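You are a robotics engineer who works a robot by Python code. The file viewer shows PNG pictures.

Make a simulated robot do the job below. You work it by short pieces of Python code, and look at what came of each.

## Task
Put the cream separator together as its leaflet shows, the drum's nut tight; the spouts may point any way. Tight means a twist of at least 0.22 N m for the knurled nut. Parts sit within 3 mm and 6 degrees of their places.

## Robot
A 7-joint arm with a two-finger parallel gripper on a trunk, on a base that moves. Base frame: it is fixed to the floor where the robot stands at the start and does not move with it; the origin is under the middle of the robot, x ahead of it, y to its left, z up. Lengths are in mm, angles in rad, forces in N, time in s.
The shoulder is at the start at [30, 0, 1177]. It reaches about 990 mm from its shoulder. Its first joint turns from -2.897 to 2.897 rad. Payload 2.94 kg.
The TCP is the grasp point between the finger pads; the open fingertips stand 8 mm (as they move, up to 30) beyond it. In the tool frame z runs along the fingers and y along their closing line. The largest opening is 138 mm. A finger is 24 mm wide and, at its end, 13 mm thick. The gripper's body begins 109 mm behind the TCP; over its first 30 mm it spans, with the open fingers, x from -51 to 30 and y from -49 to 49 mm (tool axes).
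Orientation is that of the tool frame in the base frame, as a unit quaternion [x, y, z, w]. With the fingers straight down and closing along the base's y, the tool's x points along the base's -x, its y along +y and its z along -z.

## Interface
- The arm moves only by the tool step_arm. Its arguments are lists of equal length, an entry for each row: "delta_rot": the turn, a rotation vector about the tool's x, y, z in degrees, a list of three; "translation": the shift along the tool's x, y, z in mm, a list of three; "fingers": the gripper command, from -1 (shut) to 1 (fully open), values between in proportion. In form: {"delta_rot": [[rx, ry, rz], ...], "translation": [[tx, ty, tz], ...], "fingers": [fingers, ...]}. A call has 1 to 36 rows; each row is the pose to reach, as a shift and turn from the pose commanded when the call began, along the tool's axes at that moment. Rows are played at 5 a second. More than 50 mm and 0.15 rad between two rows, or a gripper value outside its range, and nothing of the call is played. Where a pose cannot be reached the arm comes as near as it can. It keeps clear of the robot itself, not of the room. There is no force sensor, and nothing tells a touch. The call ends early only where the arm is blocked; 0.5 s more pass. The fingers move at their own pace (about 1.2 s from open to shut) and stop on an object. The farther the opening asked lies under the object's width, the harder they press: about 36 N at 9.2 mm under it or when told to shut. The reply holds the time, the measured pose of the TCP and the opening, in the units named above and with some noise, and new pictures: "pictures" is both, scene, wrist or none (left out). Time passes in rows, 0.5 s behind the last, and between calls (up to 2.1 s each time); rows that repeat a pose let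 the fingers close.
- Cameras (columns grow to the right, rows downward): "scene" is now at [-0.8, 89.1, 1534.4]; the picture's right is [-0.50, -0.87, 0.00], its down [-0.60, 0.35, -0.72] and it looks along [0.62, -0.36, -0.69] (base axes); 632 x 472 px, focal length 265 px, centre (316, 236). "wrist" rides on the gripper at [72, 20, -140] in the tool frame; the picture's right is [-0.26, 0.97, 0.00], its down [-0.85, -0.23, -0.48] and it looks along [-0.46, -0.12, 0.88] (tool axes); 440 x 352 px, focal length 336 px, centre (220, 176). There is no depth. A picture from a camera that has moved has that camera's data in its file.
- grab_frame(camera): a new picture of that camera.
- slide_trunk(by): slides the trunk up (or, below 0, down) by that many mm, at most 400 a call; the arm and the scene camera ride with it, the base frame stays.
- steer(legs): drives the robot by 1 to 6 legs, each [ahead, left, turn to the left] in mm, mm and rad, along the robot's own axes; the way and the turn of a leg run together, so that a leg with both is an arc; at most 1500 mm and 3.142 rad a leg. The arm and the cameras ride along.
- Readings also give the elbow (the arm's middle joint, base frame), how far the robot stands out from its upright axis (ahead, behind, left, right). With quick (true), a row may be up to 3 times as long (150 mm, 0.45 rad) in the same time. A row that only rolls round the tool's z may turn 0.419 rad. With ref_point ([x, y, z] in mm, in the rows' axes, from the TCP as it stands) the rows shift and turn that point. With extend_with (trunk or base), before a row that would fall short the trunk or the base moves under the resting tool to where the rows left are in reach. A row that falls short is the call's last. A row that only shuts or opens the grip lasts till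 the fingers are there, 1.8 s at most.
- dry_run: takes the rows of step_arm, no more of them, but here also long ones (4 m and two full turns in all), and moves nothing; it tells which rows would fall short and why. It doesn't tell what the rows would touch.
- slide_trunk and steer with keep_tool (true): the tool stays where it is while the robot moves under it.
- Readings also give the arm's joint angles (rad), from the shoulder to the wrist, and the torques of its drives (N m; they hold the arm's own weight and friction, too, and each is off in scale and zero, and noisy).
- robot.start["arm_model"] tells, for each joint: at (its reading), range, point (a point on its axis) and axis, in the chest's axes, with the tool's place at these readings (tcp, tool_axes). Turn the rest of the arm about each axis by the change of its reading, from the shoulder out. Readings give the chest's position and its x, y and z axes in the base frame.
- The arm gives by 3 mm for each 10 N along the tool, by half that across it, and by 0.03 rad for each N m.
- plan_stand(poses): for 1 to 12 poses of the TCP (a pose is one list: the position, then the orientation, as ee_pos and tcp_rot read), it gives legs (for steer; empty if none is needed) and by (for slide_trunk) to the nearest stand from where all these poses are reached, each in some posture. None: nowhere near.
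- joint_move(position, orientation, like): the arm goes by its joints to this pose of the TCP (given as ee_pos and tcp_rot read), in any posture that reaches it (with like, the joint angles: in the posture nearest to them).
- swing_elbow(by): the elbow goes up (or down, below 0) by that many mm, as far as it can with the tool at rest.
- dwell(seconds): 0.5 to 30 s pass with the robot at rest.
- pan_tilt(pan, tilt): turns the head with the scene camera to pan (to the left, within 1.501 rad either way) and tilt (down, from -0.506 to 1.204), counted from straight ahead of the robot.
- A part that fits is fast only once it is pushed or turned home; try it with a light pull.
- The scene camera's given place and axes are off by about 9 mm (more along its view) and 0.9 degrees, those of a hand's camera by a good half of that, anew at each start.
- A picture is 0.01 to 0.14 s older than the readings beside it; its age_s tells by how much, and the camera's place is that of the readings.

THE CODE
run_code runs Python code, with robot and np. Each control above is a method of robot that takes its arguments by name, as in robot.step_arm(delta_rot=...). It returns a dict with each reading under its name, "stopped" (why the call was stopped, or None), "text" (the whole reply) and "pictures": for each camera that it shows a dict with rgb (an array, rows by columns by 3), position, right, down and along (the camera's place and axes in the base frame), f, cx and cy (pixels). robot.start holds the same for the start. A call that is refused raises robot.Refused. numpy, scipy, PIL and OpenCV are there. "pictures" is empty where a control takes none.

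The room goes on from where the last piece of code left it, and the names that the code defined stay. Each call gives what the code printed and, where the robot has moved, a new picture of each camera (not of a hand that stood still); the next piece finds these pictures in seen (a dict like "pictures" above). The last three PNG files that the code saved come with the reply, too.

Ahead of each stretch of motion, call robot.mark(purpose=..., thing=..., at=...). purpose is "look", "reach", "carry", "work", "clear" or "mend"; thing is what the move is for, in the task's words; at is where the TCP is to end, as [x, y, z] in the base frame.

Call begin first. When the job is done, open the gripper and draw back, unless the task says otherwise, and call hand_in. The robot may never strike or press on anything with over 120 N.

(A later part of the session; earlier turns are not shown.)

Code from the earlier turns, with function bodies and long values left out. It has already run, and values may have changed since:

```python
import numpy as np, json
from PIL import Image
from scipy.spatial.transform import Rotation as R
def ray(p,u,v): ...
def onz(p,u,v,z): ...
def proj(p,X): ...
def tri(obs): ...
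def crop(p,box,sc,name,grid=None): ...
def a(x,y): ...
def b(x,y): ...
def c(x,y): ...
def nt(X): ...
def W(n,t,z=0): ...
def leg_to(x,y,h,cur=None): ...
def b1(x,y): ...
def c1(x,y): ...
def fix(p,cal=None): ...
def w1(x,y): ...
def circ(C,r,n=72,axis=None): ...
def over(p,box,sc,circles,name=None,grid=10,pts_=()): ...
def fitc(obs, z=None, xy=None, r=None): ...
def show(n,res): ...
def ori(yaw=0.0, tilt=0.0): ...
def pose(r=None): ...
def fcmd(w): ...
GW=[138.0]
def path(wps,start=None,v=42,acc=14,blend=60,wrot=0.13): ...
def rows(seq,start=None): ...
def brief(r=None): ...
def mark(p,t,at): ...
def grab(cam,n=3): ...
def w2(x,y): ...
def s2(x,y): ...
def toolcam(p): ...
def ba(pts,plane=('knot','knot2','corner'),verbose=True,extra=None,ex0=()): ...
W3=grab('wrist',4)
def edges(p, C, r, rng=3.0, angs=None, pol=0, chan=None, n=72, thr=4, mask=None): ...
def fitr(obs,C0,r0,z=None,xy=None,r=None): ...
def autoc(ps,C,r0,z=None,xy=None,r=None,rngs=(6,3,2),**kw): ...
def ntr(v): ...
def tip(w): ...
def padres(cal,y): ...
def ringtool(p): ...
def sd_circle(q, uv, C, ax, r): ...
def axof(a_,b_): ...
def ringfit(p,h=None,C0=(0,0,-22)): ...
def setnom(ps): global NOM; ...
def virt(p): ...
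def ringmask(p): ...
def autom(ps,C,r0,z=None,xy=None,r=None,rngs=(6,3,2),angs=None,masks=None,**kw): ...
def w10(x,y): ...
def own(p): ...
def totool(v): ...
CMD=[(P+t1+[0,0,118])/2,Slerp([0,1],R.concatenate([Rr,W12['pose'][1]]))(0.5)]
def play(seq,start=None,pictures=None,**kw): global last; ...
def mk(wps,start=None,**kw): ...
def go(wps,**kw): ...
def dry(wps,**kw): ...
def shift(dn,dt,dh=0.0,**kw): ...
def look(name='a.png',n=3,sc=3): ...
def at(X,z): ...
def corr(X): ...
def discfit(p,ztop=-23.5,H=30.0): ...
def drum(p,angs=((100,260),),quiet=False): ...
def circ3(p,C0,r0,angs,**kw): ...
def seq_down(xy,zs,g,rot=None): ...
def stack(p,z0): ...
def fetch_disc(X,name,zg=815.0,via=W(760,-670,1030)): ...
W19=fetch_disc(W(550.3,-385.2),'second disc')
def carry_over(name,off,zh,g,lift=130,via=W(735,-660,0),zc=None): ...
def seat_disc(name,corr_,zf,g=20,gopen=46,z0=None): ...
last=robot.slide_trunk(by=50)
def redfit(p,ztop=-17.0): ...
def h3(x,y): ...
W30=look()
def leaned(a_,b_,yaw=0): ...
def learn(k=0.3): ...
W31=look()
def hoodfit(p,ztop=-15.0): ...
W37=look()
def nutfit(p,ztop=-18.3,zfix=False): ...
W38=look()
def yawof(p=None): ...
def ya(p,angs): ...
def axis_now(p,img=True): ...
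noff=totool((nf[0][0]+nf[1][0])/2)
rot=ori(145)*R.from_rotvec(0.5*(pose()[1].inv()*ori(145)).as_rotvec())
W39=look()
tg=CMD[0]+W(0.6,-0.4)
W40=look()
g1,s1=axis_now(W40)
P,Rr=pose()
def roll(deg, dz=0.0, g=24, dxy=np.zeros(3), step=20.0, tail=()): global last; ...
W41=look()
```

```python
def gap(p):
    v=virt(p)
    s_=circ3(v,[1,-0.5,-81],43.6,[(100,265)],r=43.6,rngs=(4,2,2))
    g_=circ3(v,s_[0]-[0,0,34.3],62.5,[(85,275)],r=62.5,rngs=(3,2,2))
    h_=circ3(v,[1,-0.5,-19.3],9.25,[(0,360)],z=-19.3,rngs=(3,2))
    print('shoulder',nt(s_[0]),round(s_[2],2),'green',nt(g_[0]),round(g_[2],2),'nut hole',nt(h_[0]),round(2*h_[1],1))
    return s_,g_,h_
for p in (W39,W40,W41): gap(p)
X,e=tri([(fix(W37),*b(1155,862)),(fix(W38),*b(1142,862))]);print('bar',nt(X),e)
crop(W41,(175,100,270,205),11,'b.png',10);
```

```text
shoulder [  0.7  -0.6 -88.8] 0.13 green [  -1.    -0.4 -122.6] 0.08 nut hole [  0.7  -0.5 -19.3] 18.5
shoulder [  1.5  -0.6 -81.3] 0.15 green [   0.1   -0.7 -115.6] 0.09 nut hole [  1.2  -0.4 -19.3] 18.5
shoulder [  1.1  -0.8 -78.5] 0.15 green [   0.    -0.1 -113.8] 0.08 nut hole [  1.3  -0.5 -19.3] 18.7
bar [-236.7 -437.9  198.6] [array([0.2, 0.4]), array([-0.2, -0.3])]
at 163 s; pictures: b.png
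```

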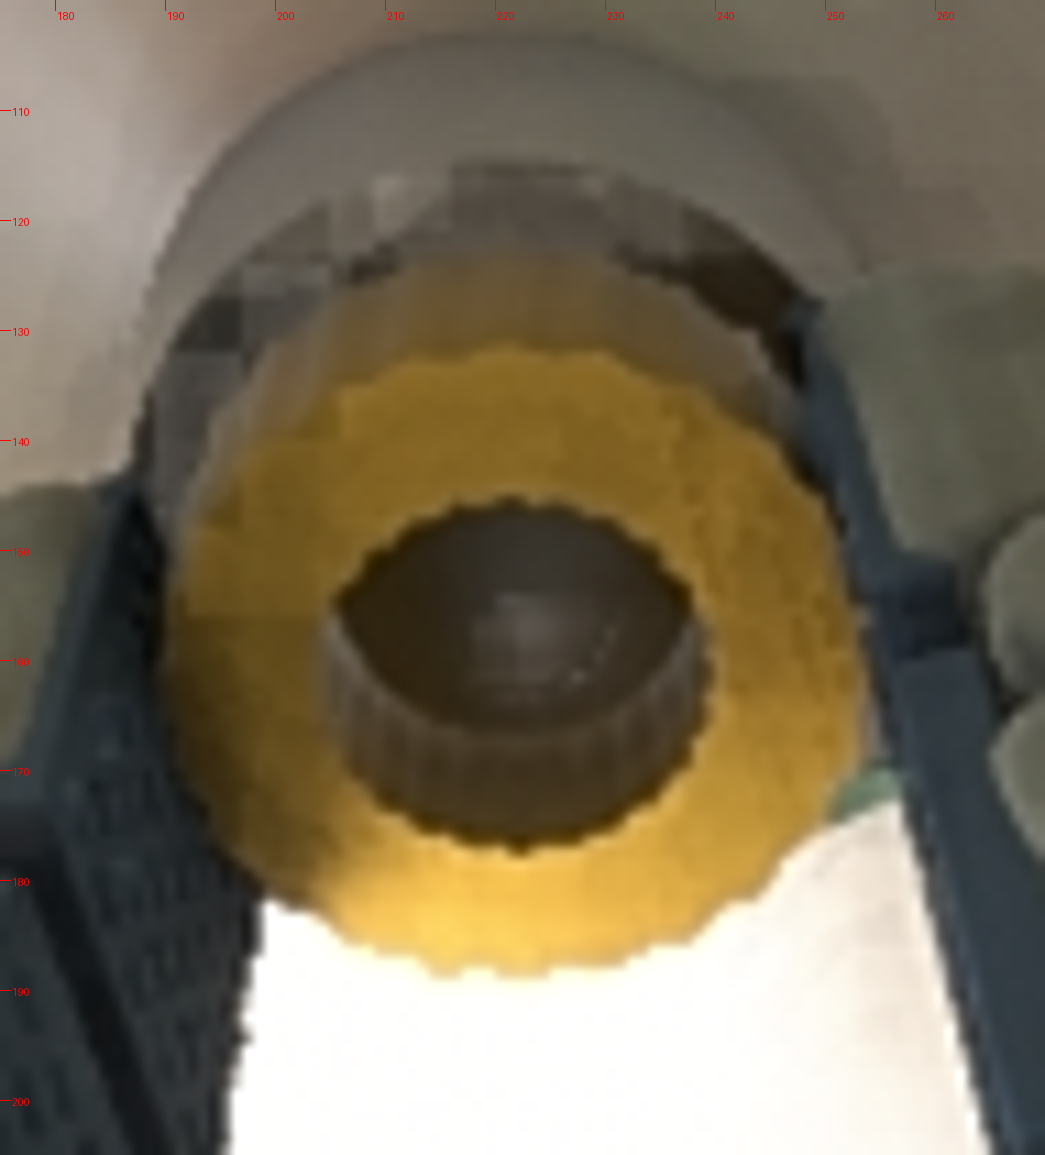

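```python
def regrip(deg,dz,g=28,dxy=np.zeros(3)):
    p0,r0=CMD[0].copy(),CMD[1]
    sq=[(p0+[0,0,dz*0.7],r0,GW[0]),(p0+[0,0,dz],r0,45)]
    m=1
    while True:
        st=np.array([min(23,8*(i+1),8*(m-i)) for i in range(m)],float)
        if st.sum()>=deg:break
        m+=1
    u=np.cumsum(st)/st.sum();p1=p0+[0,0,dz]+dxy
    ang=[0,0]+list(-deg*u)+[-deg,-deg]
    sq+=[(p0+[0,0,dz]+dxy*k,r0*R.from_rotvec([0,0,-np.radians(deg*k)]),45 if i<m-2 else 42-2*(i-m+2)) for i,k in enumerate(u)]
    sq+=[(p1,sq[-1][1],g),(p1,sq[-1][1],g)]
    rw=rows(sq,tuple(CMD));rw['delta_rot']=[[0.0,0.0,float(a_)] for a_ in ang]
    global last
    last=robot.step_arm(**rw);GW[0]=g;CMD[:]=sq[-1][:2]
    if last['stopped']: print(last['text'])
    brief();print('   meas-cmd',nt(pose()[0]-CMD[0]))
mark('work','knurled nut',at(CMD[0],1006))
regrip(315,2.6)
W42=look();gap(W42);
```

```text
t 167.6 tcp [ 878.  -768.9 1007.2] yaw 145.31 lean n -0.01 t -0.11 grip 33.5 stopped None
   q [0.384, 1.11, 0.452, 0.845, -0.428, 1.258, -2.571] tau [0.34, -20.01, 1.98, -6.91, 0.23, 0.19, 0.03] chest [ 188.5 -628.4 1224.9] hd -0.358
   meas-cmd [ 2.1  0.4 -1.7]
shoulder [  2.   -0.4 -79.5] 0.11 green [   0.6   -0.4 -114. ] 0.12 nut hole [  1.6  -0.5 -19.3] 18.5
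at 168 s; pictures: scene, wrist, a.png
```

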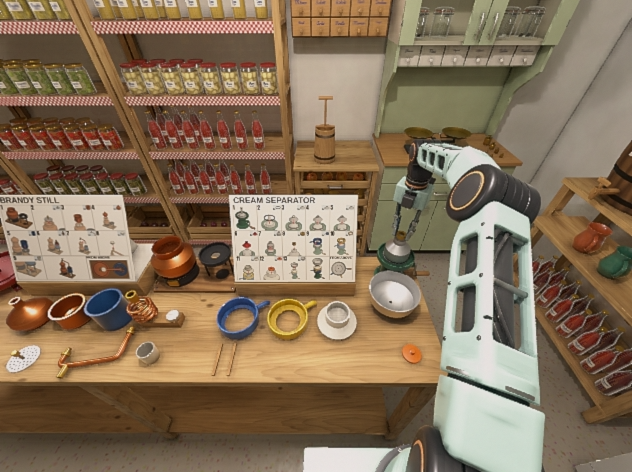

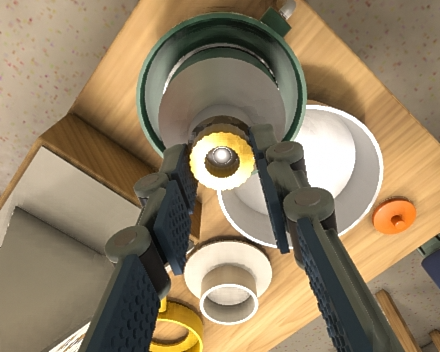

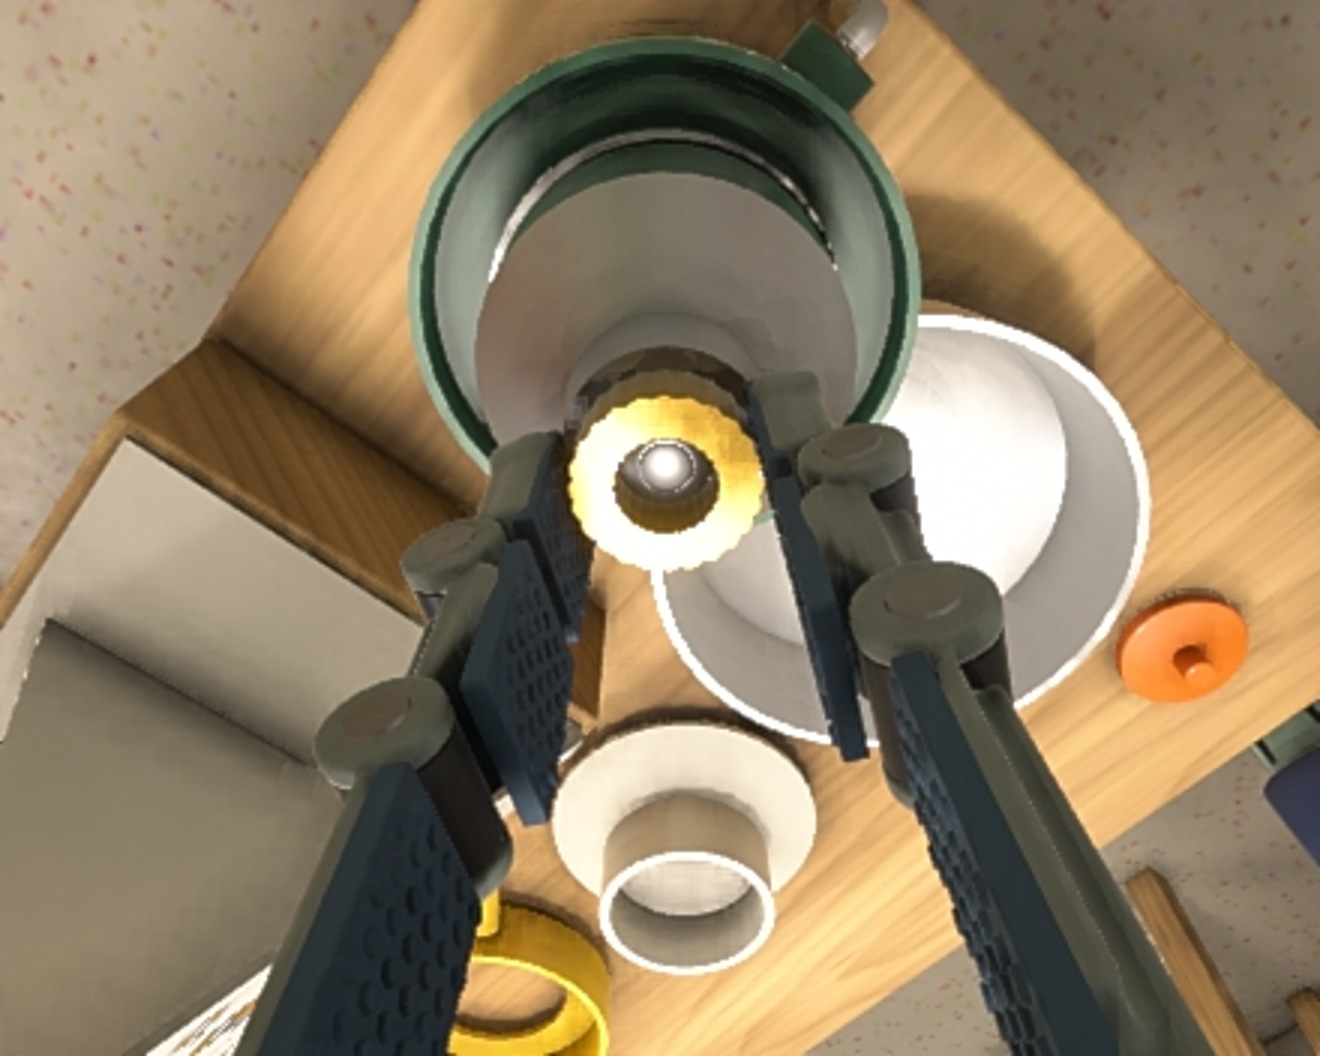

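```python
mark('work','knurled nut',at(CMD[0],1005))
roll(315,dz=-2.6,g=28)
W43=look();gap(W43);
```

```text
t 171.6 tcp [ 877.6 -769.8 1006. ] yaw -170.10 lean n 0.03 t -0.11 grip 33.5 stopped None
   q [0.012, 1.122, -0.499, 0.843, 0.468, 1.264, 2.569] tau [-0.61, -18.95, -4.12, -6.62, 0.42, 0.3, 0.03] chest [ 188.4 -628.4 1224.9] hd -0.358
   meas-cmd [ 1.7 -0.5 -0.3] roll lag deg -0.02
shoulder [  1.7  -0.8 -76.6] 0.13 green [   0.5   -0.2 -112. ] 0.1 nut hole [  1.9  -0.5 -19.3] 18.7
at 172 s; pictures: scene, wrist, a.png
```

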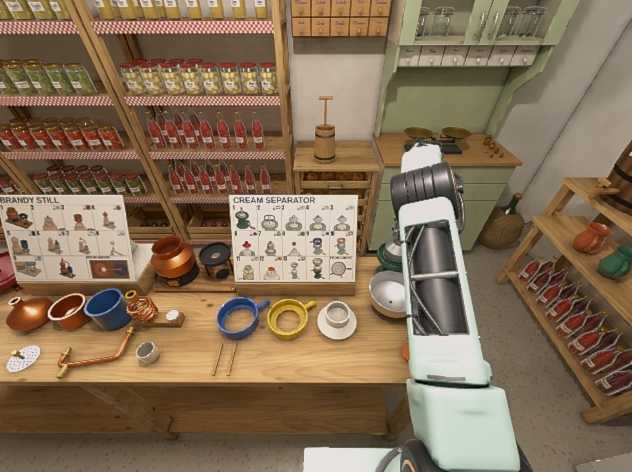

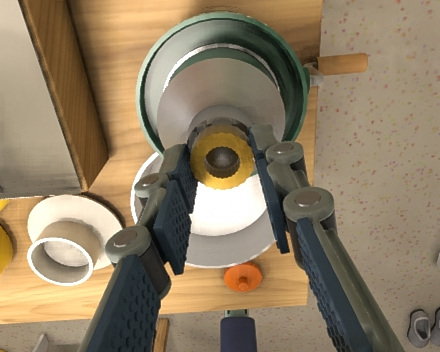

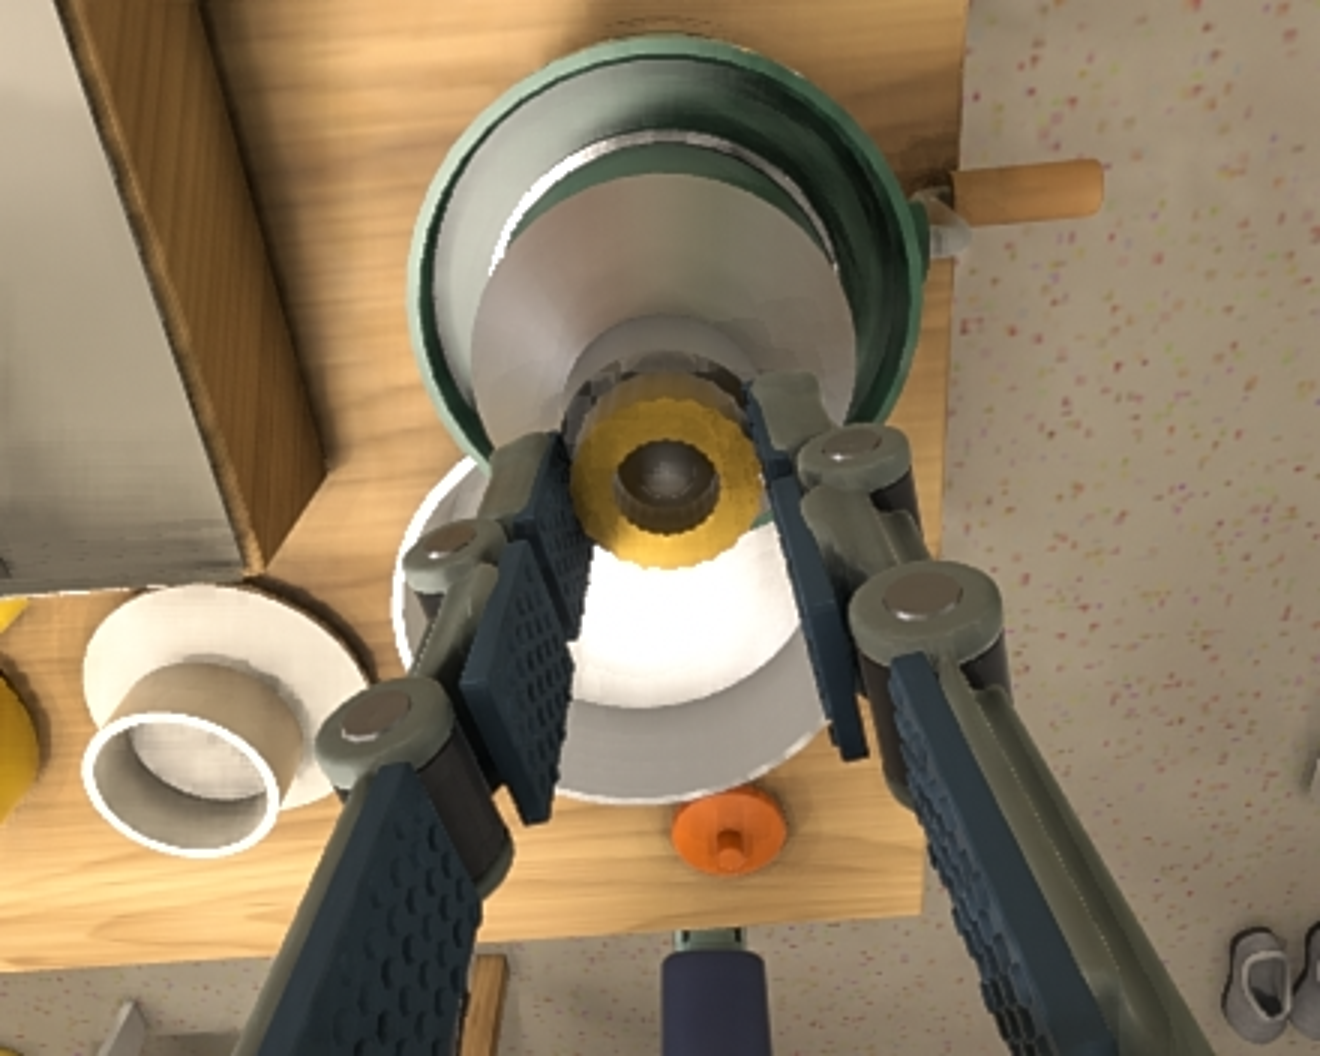

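```python
mark('work','knurled nut',at(CMD[0],1005))
regrip(315,2.2)
tot=0
for deg in (130,70,60,55):
    roll(deg,dz=-deg/180-(0.6 if tot==0 else 0),g=28);tot+=deg
    lag=np.degrees((pose()[1].inv()*CMD[1]).as_rotvec()[2])
    if last['joint torques'][6]>0.2 or lag>0.6 or last['stopped']: break
print('turned',tot)
W44=look();gap(W44);
```

```text
t 176.4 tcp [ 877.3 -769.1 1007.4] yaw 144.96 lean n -0.04 t -0.34 grip 33.8 stopped None
   q [0.38, 1.112, 0.447, 0.84, -0.422, 1.26, -2.571] tau [0.86, -19.84, 1.41, -6.92, -0.03, 0.28, 0.02] chest [ 188.4 -628.3 1224.9] hd -0.358
   meas-cmd [ 1.4  0.1 -1.1]
t 178.6 tcp [ 878.  -768.9 1007.8] yaw 14.95 lean n 0.18 t -0.18 grip 33.8 stopped None
   q [0.225, 1.075, 0.049, 0.845, -0.047, 1.218, -0.45] tau [0.47, -18.16, -1.03, -6.27, -0.01, 0.68, 0.04] chest [ 188.4 -628.4 1224.9] hd -0.358
   meas-cmd [2.1 0.4 0.6] roll lag deg 0.03
t 180.1 tcp [ 877.8 -769.2 1007.4] yaw -54.96 lean n 0.18 t -0.18 grip 33.8 stopped None
   q [0.138, 1.082, -0.168, 0.843, 0.154, 1.223, 0.684] tau [0.27, -17.8, -2.05, -6.05, 0.17, 0.71, 0.08] chest [ 188.5 -628.4 1224.9] hd -0.358
   meas-cmd [ 1.9 -0.   0.6] roll lag deg 0.12
t 181.4 tcp [ 878.7 -769.1 1005.8] yaw -115.10 lean n -0.09 t -0.24 grip 33.8 stopped None
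   q [0.066, 1.098, -0.349, 0.845, 0.325, 1.239, 1.665] tau [0.16, -18.07, -3.08, -4.86, 0.02, 0.81, 0.05] chest [ 188.5 -628.5 1224.9] hd -0.358
   meas-cmd [ 2.8  0.1 -0.7] roll lag deg -0.02
t 182.8 tcp [ 878.5 -768.9 1005.5] yaw -170.44 lean n 0.14 t -0.08 grip 33.8 stopped None
   q [0.009, 1.122, -0.504, 0.845, 0.473, 1.262, 2.571] tau [-0.24, -17.88, -3.87, -5.72, 0.4, 0.29, 0.1] chest [ 188.2 -628.3 1224.9] hd -0.358
   meas-cmd [ 2.6  0.3 -0.6] roll lag deg -0.36
turned 315
shoulder [  1.9  -0.9 -76.9] 0.15 green [   0.9   -0.3 -112.3] 0.08 nut hole [  1.1  -0.2 -19.3] 18.5
at 183 s; pictures: scene, wrist, a.png
```

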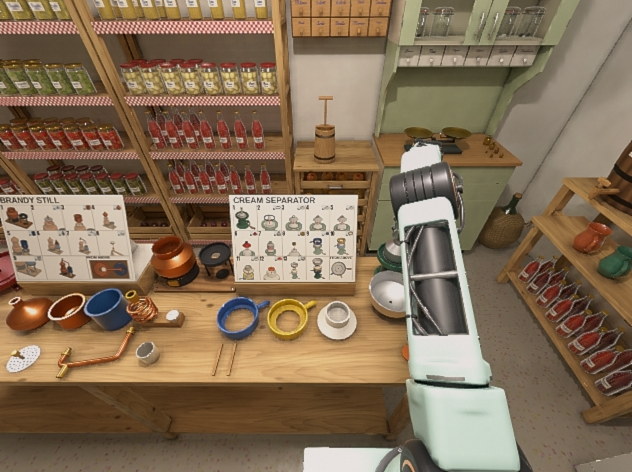

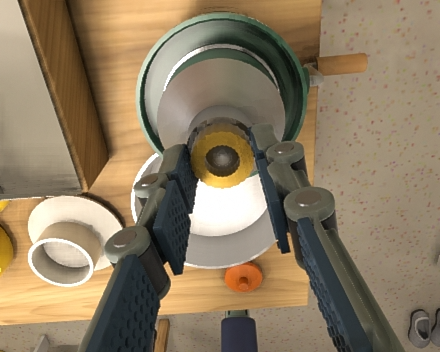

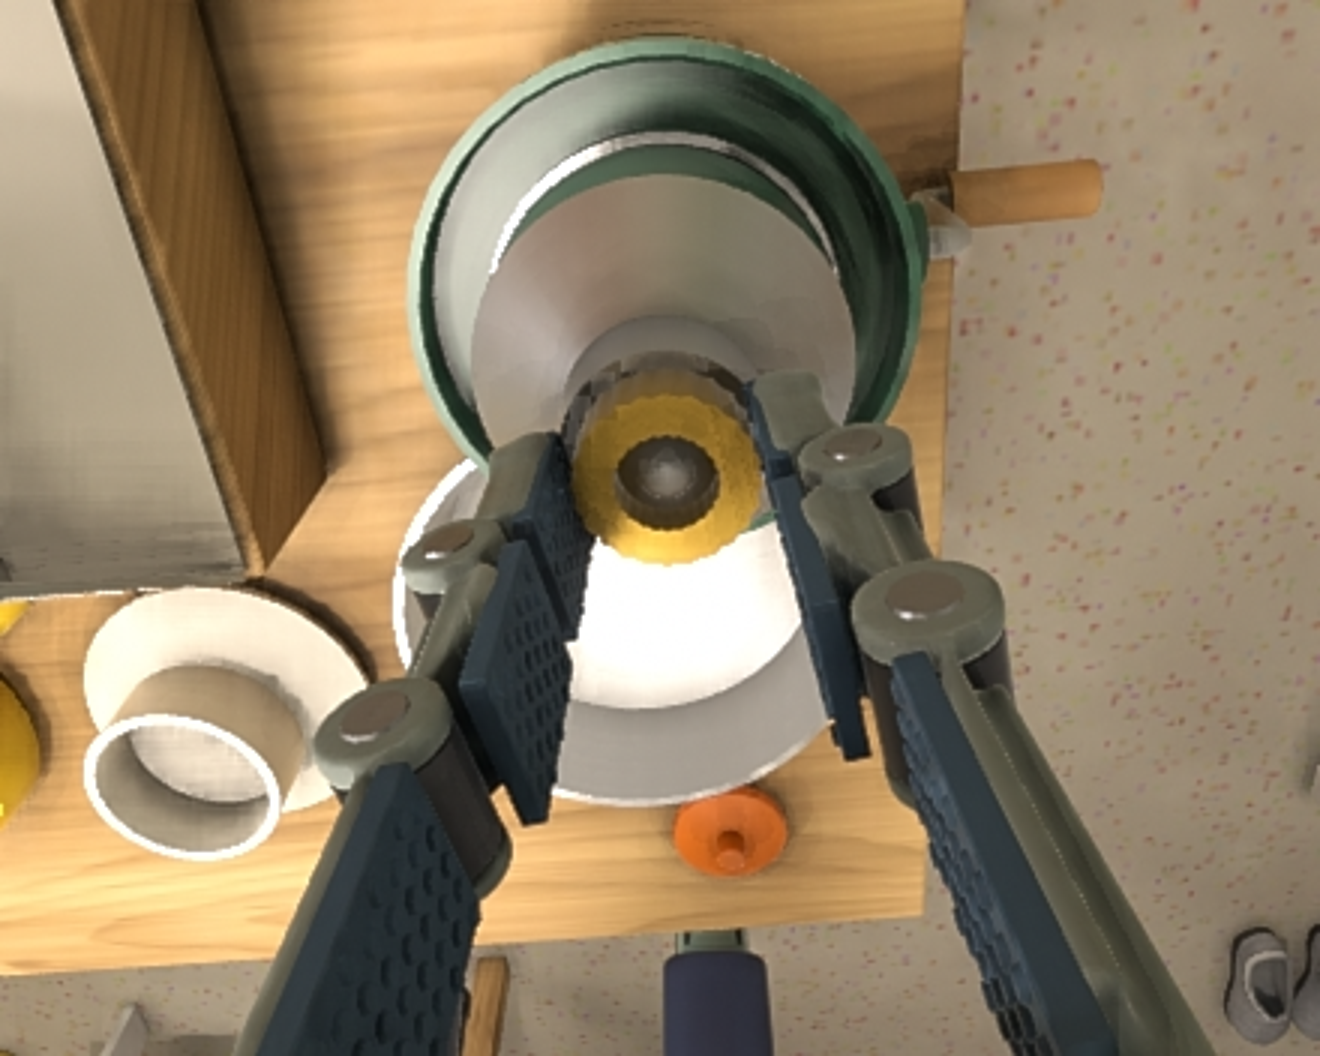

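```python
mark('work','knurled nut',at(CMD[0],1005))
regrip(230,1.0,dxy=W(-0.5,0))
W45=look('b.png');gap(W45)
tot=0;WT=[]
for deg in (35,35,35,35,40,45):
    roll(deg,dz=-deg/180,g=28,step=12);tot+=deg
    lag=np.degrees((pose()[1].inv()*CMD[1]).as_rotvec()[2])
    WT.append(grab('wrist',2))
    if last['joint torques'][6]>0.17 or lag>0.6 or last['stopped']: break
print('turned',tot)
W46=look();gap(W46)
ims=[Image.fromarray(p['rgb']).crop((180,115,265,200)).resize((425,425),Image.BICUBIC) for p in [W45]+WT]
M=Image.new('RGB',(425*4,425*2))
for i,im in enumerate(ims): M.paste(im,(425*(i%4),425*(i//4)))
M.save('c.png')
```

```text
t 186.8 tcp [ 878.5 -769.5 1006. ] yaw 60.11 lean n 0.07 t -0.09 grip 32.7 stopped None
   q [0.288, 1.086, 0.199, 0.841, -0.185, 1.23, -1.185] tau [-0.3, -19.07, 0.41, -6.25, 0.52, 0.57, 0.02] chest [ 188.5 -628.6 1224.9] hd -0.36
   meas-cmd [ 3.  -0.3 -1.1]
shoulder [  2.5   0.4 -78.3] 0.11 green [   1.9   -0.2 -112.6] 0.09 nut hole [  2.   -0.2 -19.3] 18.4
t 188.0 tcp [ 877.1 -769.5 1005.7] yaw 25.04 lean n 0.04 t -0.11 grip 32.7 stopped None
   q [0.243, 1.075, 0.089, 0.85, -0.084, 1.216, -0.613] tau [-1.29, -18.37, 0.68, -6.64, 0.94, 0.13, 0.02] chest [ 188.1 -628.5 1224.9] hd -0.358
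   meas-cmd [ 1.6 -0.3 -1.3] roll lag deg 0.12
t 189.1 tcp [ 877.  -769.  1005.5] yaw -10.04 lean n -0.01 t 0.11 grip 32.7 stopped None
   q [0.197, 1.073, -0.023, 0.852, 0.019, 1.213, -0.044] tau [-0.15, -19.28, -0.89, -7.76, 0.34, 0.19, 0.08] chest [ 188.4 -628.4 1224.9] hd -0.358
   meas-cmd [ 1.6  0.2 -1.3] roll lag deg 0.04
t 190.2 tcp [ 875.6 -769.  1005.2] yaw -45.01 lean n 0.06 t -0.25 grip 32.7 stopped None
   q [0.152, 1.08, -0.131, 0.845, 0.12, 1.223, 0.527] tau [-0.35, -19.73, -1.92, -7.72, 0.35, 0.14, 0.0] chest [ 188.4 -628.4 1224.9] hd -0.36
   meas-cmd [ 0.2  0.2 -1.4] roll lag deg 0.07
t 191.4 tcp [ 875.9 -768.8 1005. ] yaw -79.48 lean n 0.20 t -0.11 grip 32.7 stopped None
   q [0.11, 1.084, -0.236, 0.852, 0.222, 1.222, 1.086] tau [1.63, -18.91, -3.35, -6.88, -0.07, 0.6, 0.37] chest [ 188.7 -628.3 1224.9] hd -0.358
   meas-cmd [ 0.5  0.4 -1.4] roll lag deg 0.6
turned 140
shoulder [  1.7  -0.9 -76.6] 0.13 green [   1.8   -0.4 -111.7] 0.12 nut hole [  2.   -0.2 -19.3] 18.6
at 191 s; pictures: scene, wrist, b.png, a.png, c.png
```

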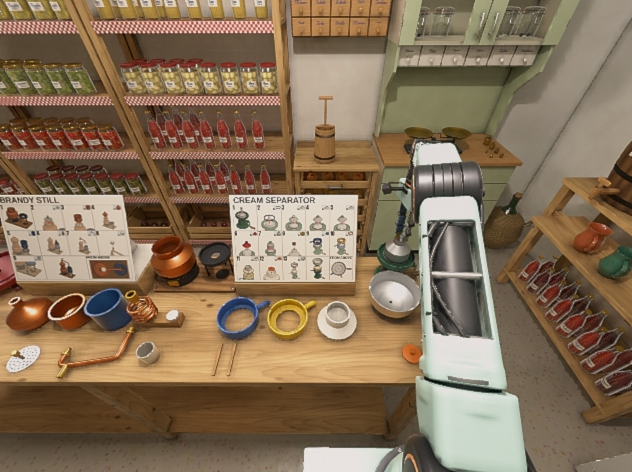

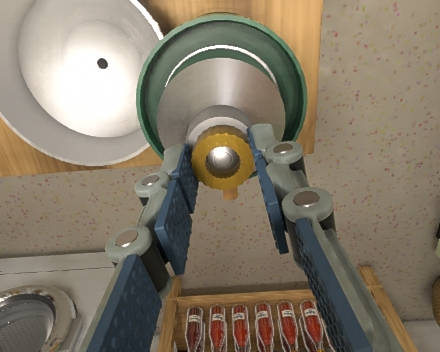

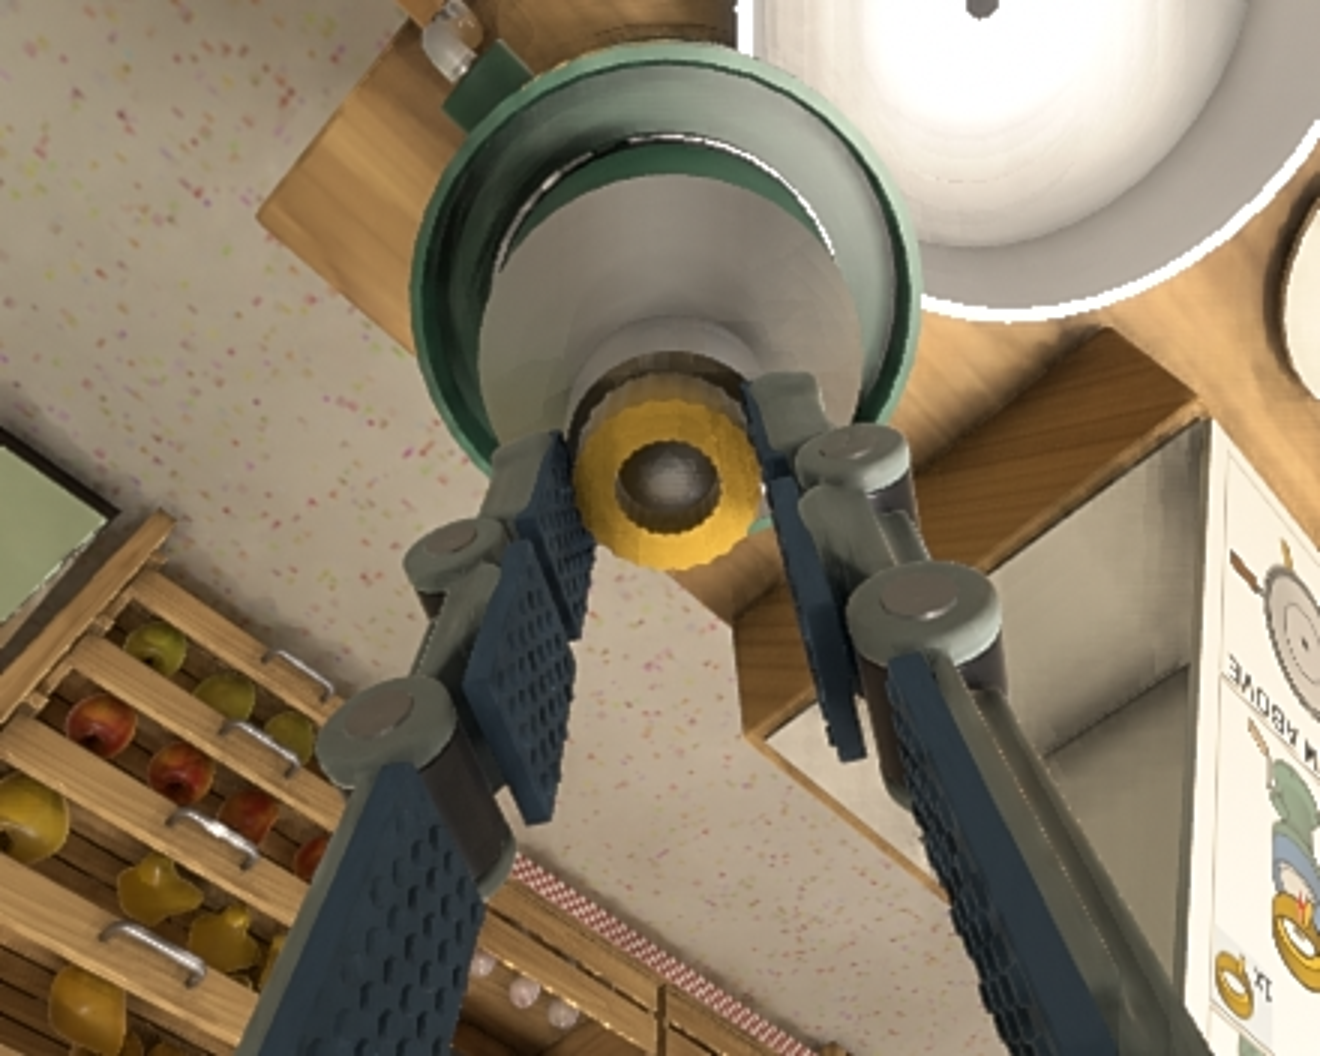

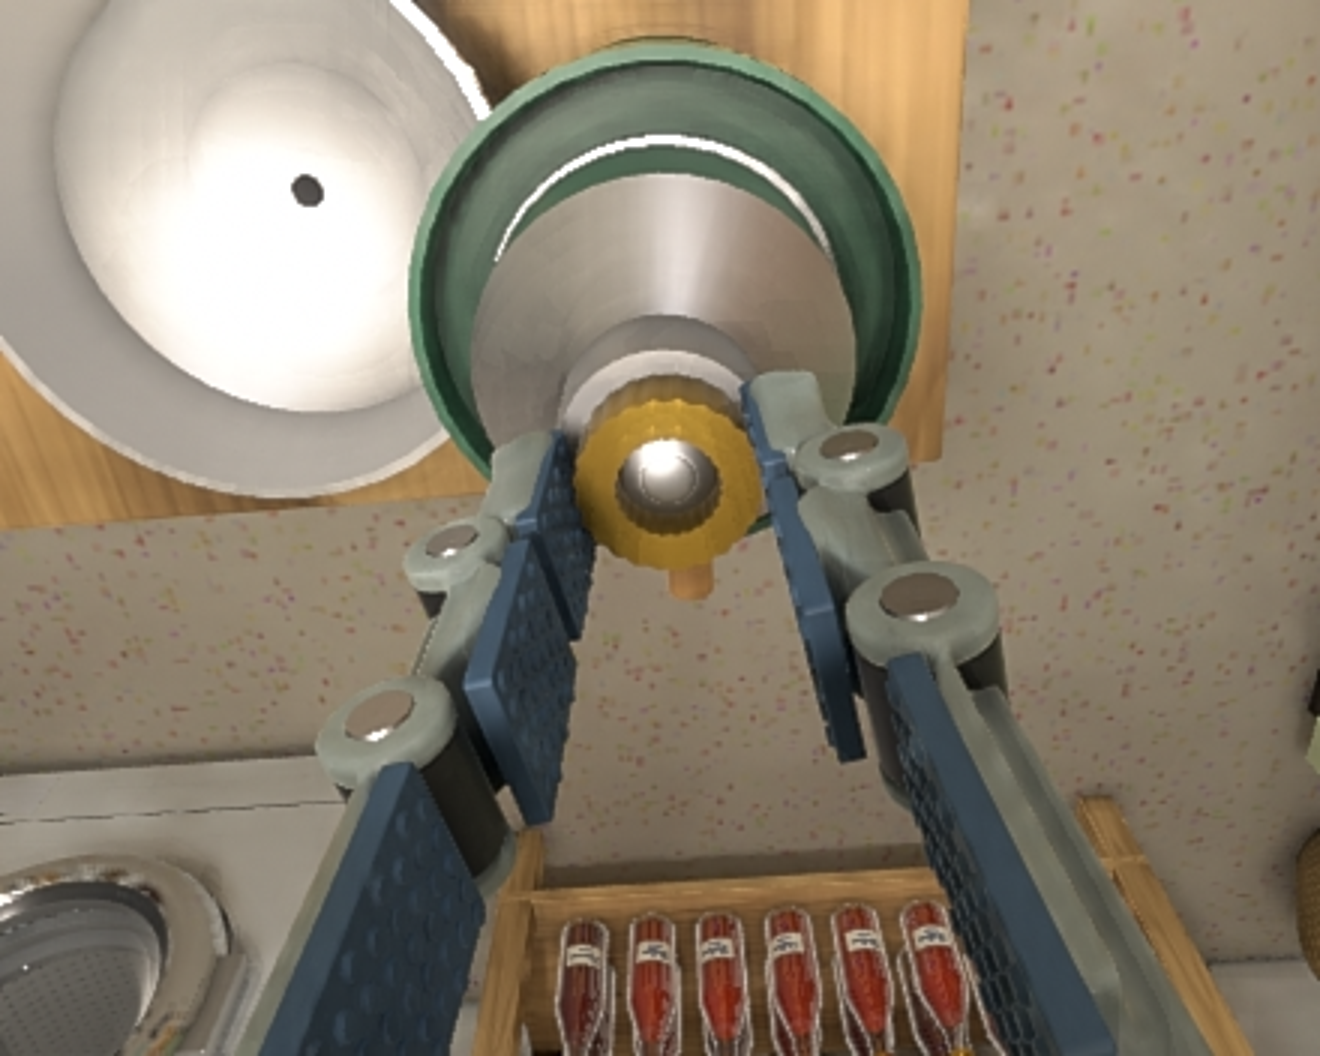

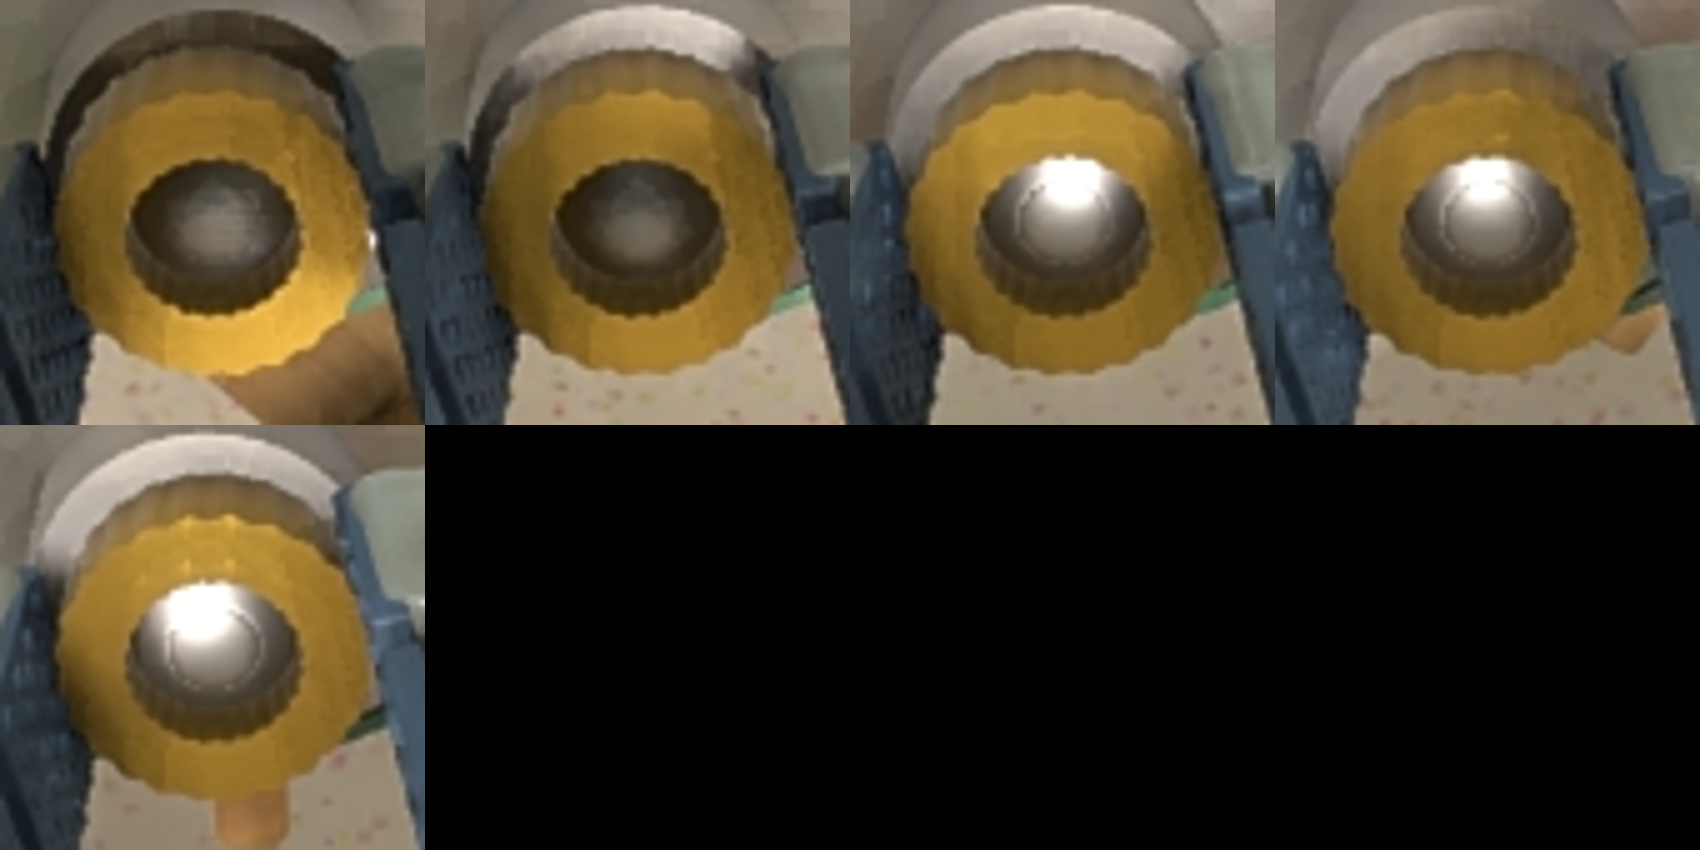

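```python
mark('work','knurled nut',CMD[0])
p0,r0=CMD[0].copy(),CMD[1]
sq=[(p0,r0*R.from_rotvec([0,0,np.radians(a_)]),24.5) for a_ in (0,3,6,8)]
play(sq);print('lag',np.degrees((pose()[1].inv()*CMD[1]).as_rotvec()[2]))
W47=look();gap(W47)
ims=[Image.fromarray(p['rgb']).crop((180,115,265,200)).resize((595,595),Image.BICUBIC) for p in [WT[-2],W46,W47]]
M=Image.new('RGB',(595*3,595))
for i,im in enumerate(ims): M.paste(im,(595*i,0))
M.save('a.png')
```

```text
t 192.5 tcp [ 876.9 -768.7 1006. ] yaw -86.91 lean n 0.10 t -0.06 grip 32.7 stopped None
   q [0.103, 1.091, -0.258, 0.843, 0.243, 1.232, 1.21] tau [0.76, -17.67, -3.11, -5.14, 0.17, 0.82, 0.66] chest [ 188.5 -628.4 1224.9] hd -0.358
   meas-cmd [ 1.5  0.5 -0.4]
lag 1.17366282795856
shoulder [  1.8  -0.7 -76.2] 0.18 green [   2.    -0.2 -111.5] 0.08 nut hole [  2.1  -0.2 -19.3] 18.6
at 192 s; pictures: scene, wrist, a.png
```

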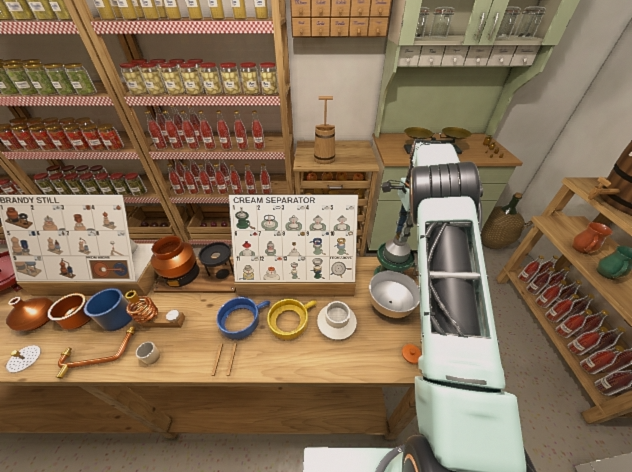

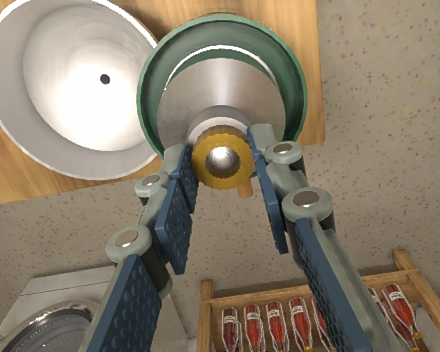

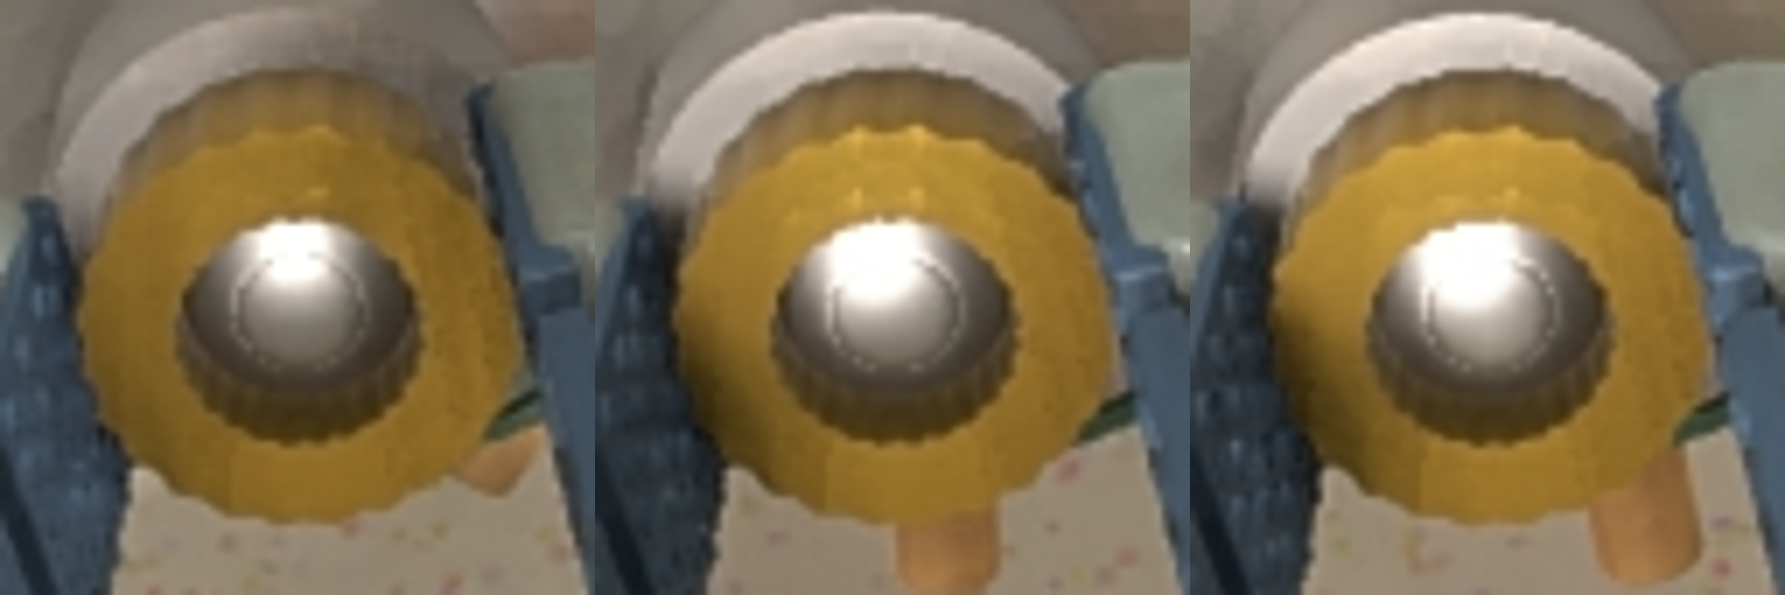

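```python
bo=show('blue top outer',autom([W3,W30],W(682,-222,808),66,rngs=(6,3,2),chan=(-1,0,1),pol=-1,angs=[[(-70,30)],[(-40,20)]]))
bi=show('blue top inner',autom([W3,W30,W31],W(682,-222,808),62.5,rngs=(4,2,2),chan=(0,1,1),pol=1,angs=[[(-80,80)],[(230,330)],[(230,300)]]))
crop(W3,(140,150,290,290),8,'a.png',10)
crop(W19,(160,210,390,352),6,'b.png',10)
crop(W38,(140,220,290,352),8,'c.png',10)
```

```text
blue top outer [ 680.1 -220.3  811.7] D 133.1 rms 0.1
blue top inner [ 678.8 -220.2  812.6] D 124.2 rms 0.1
at 192 s; pictures: a.png, b.png, c.png
```

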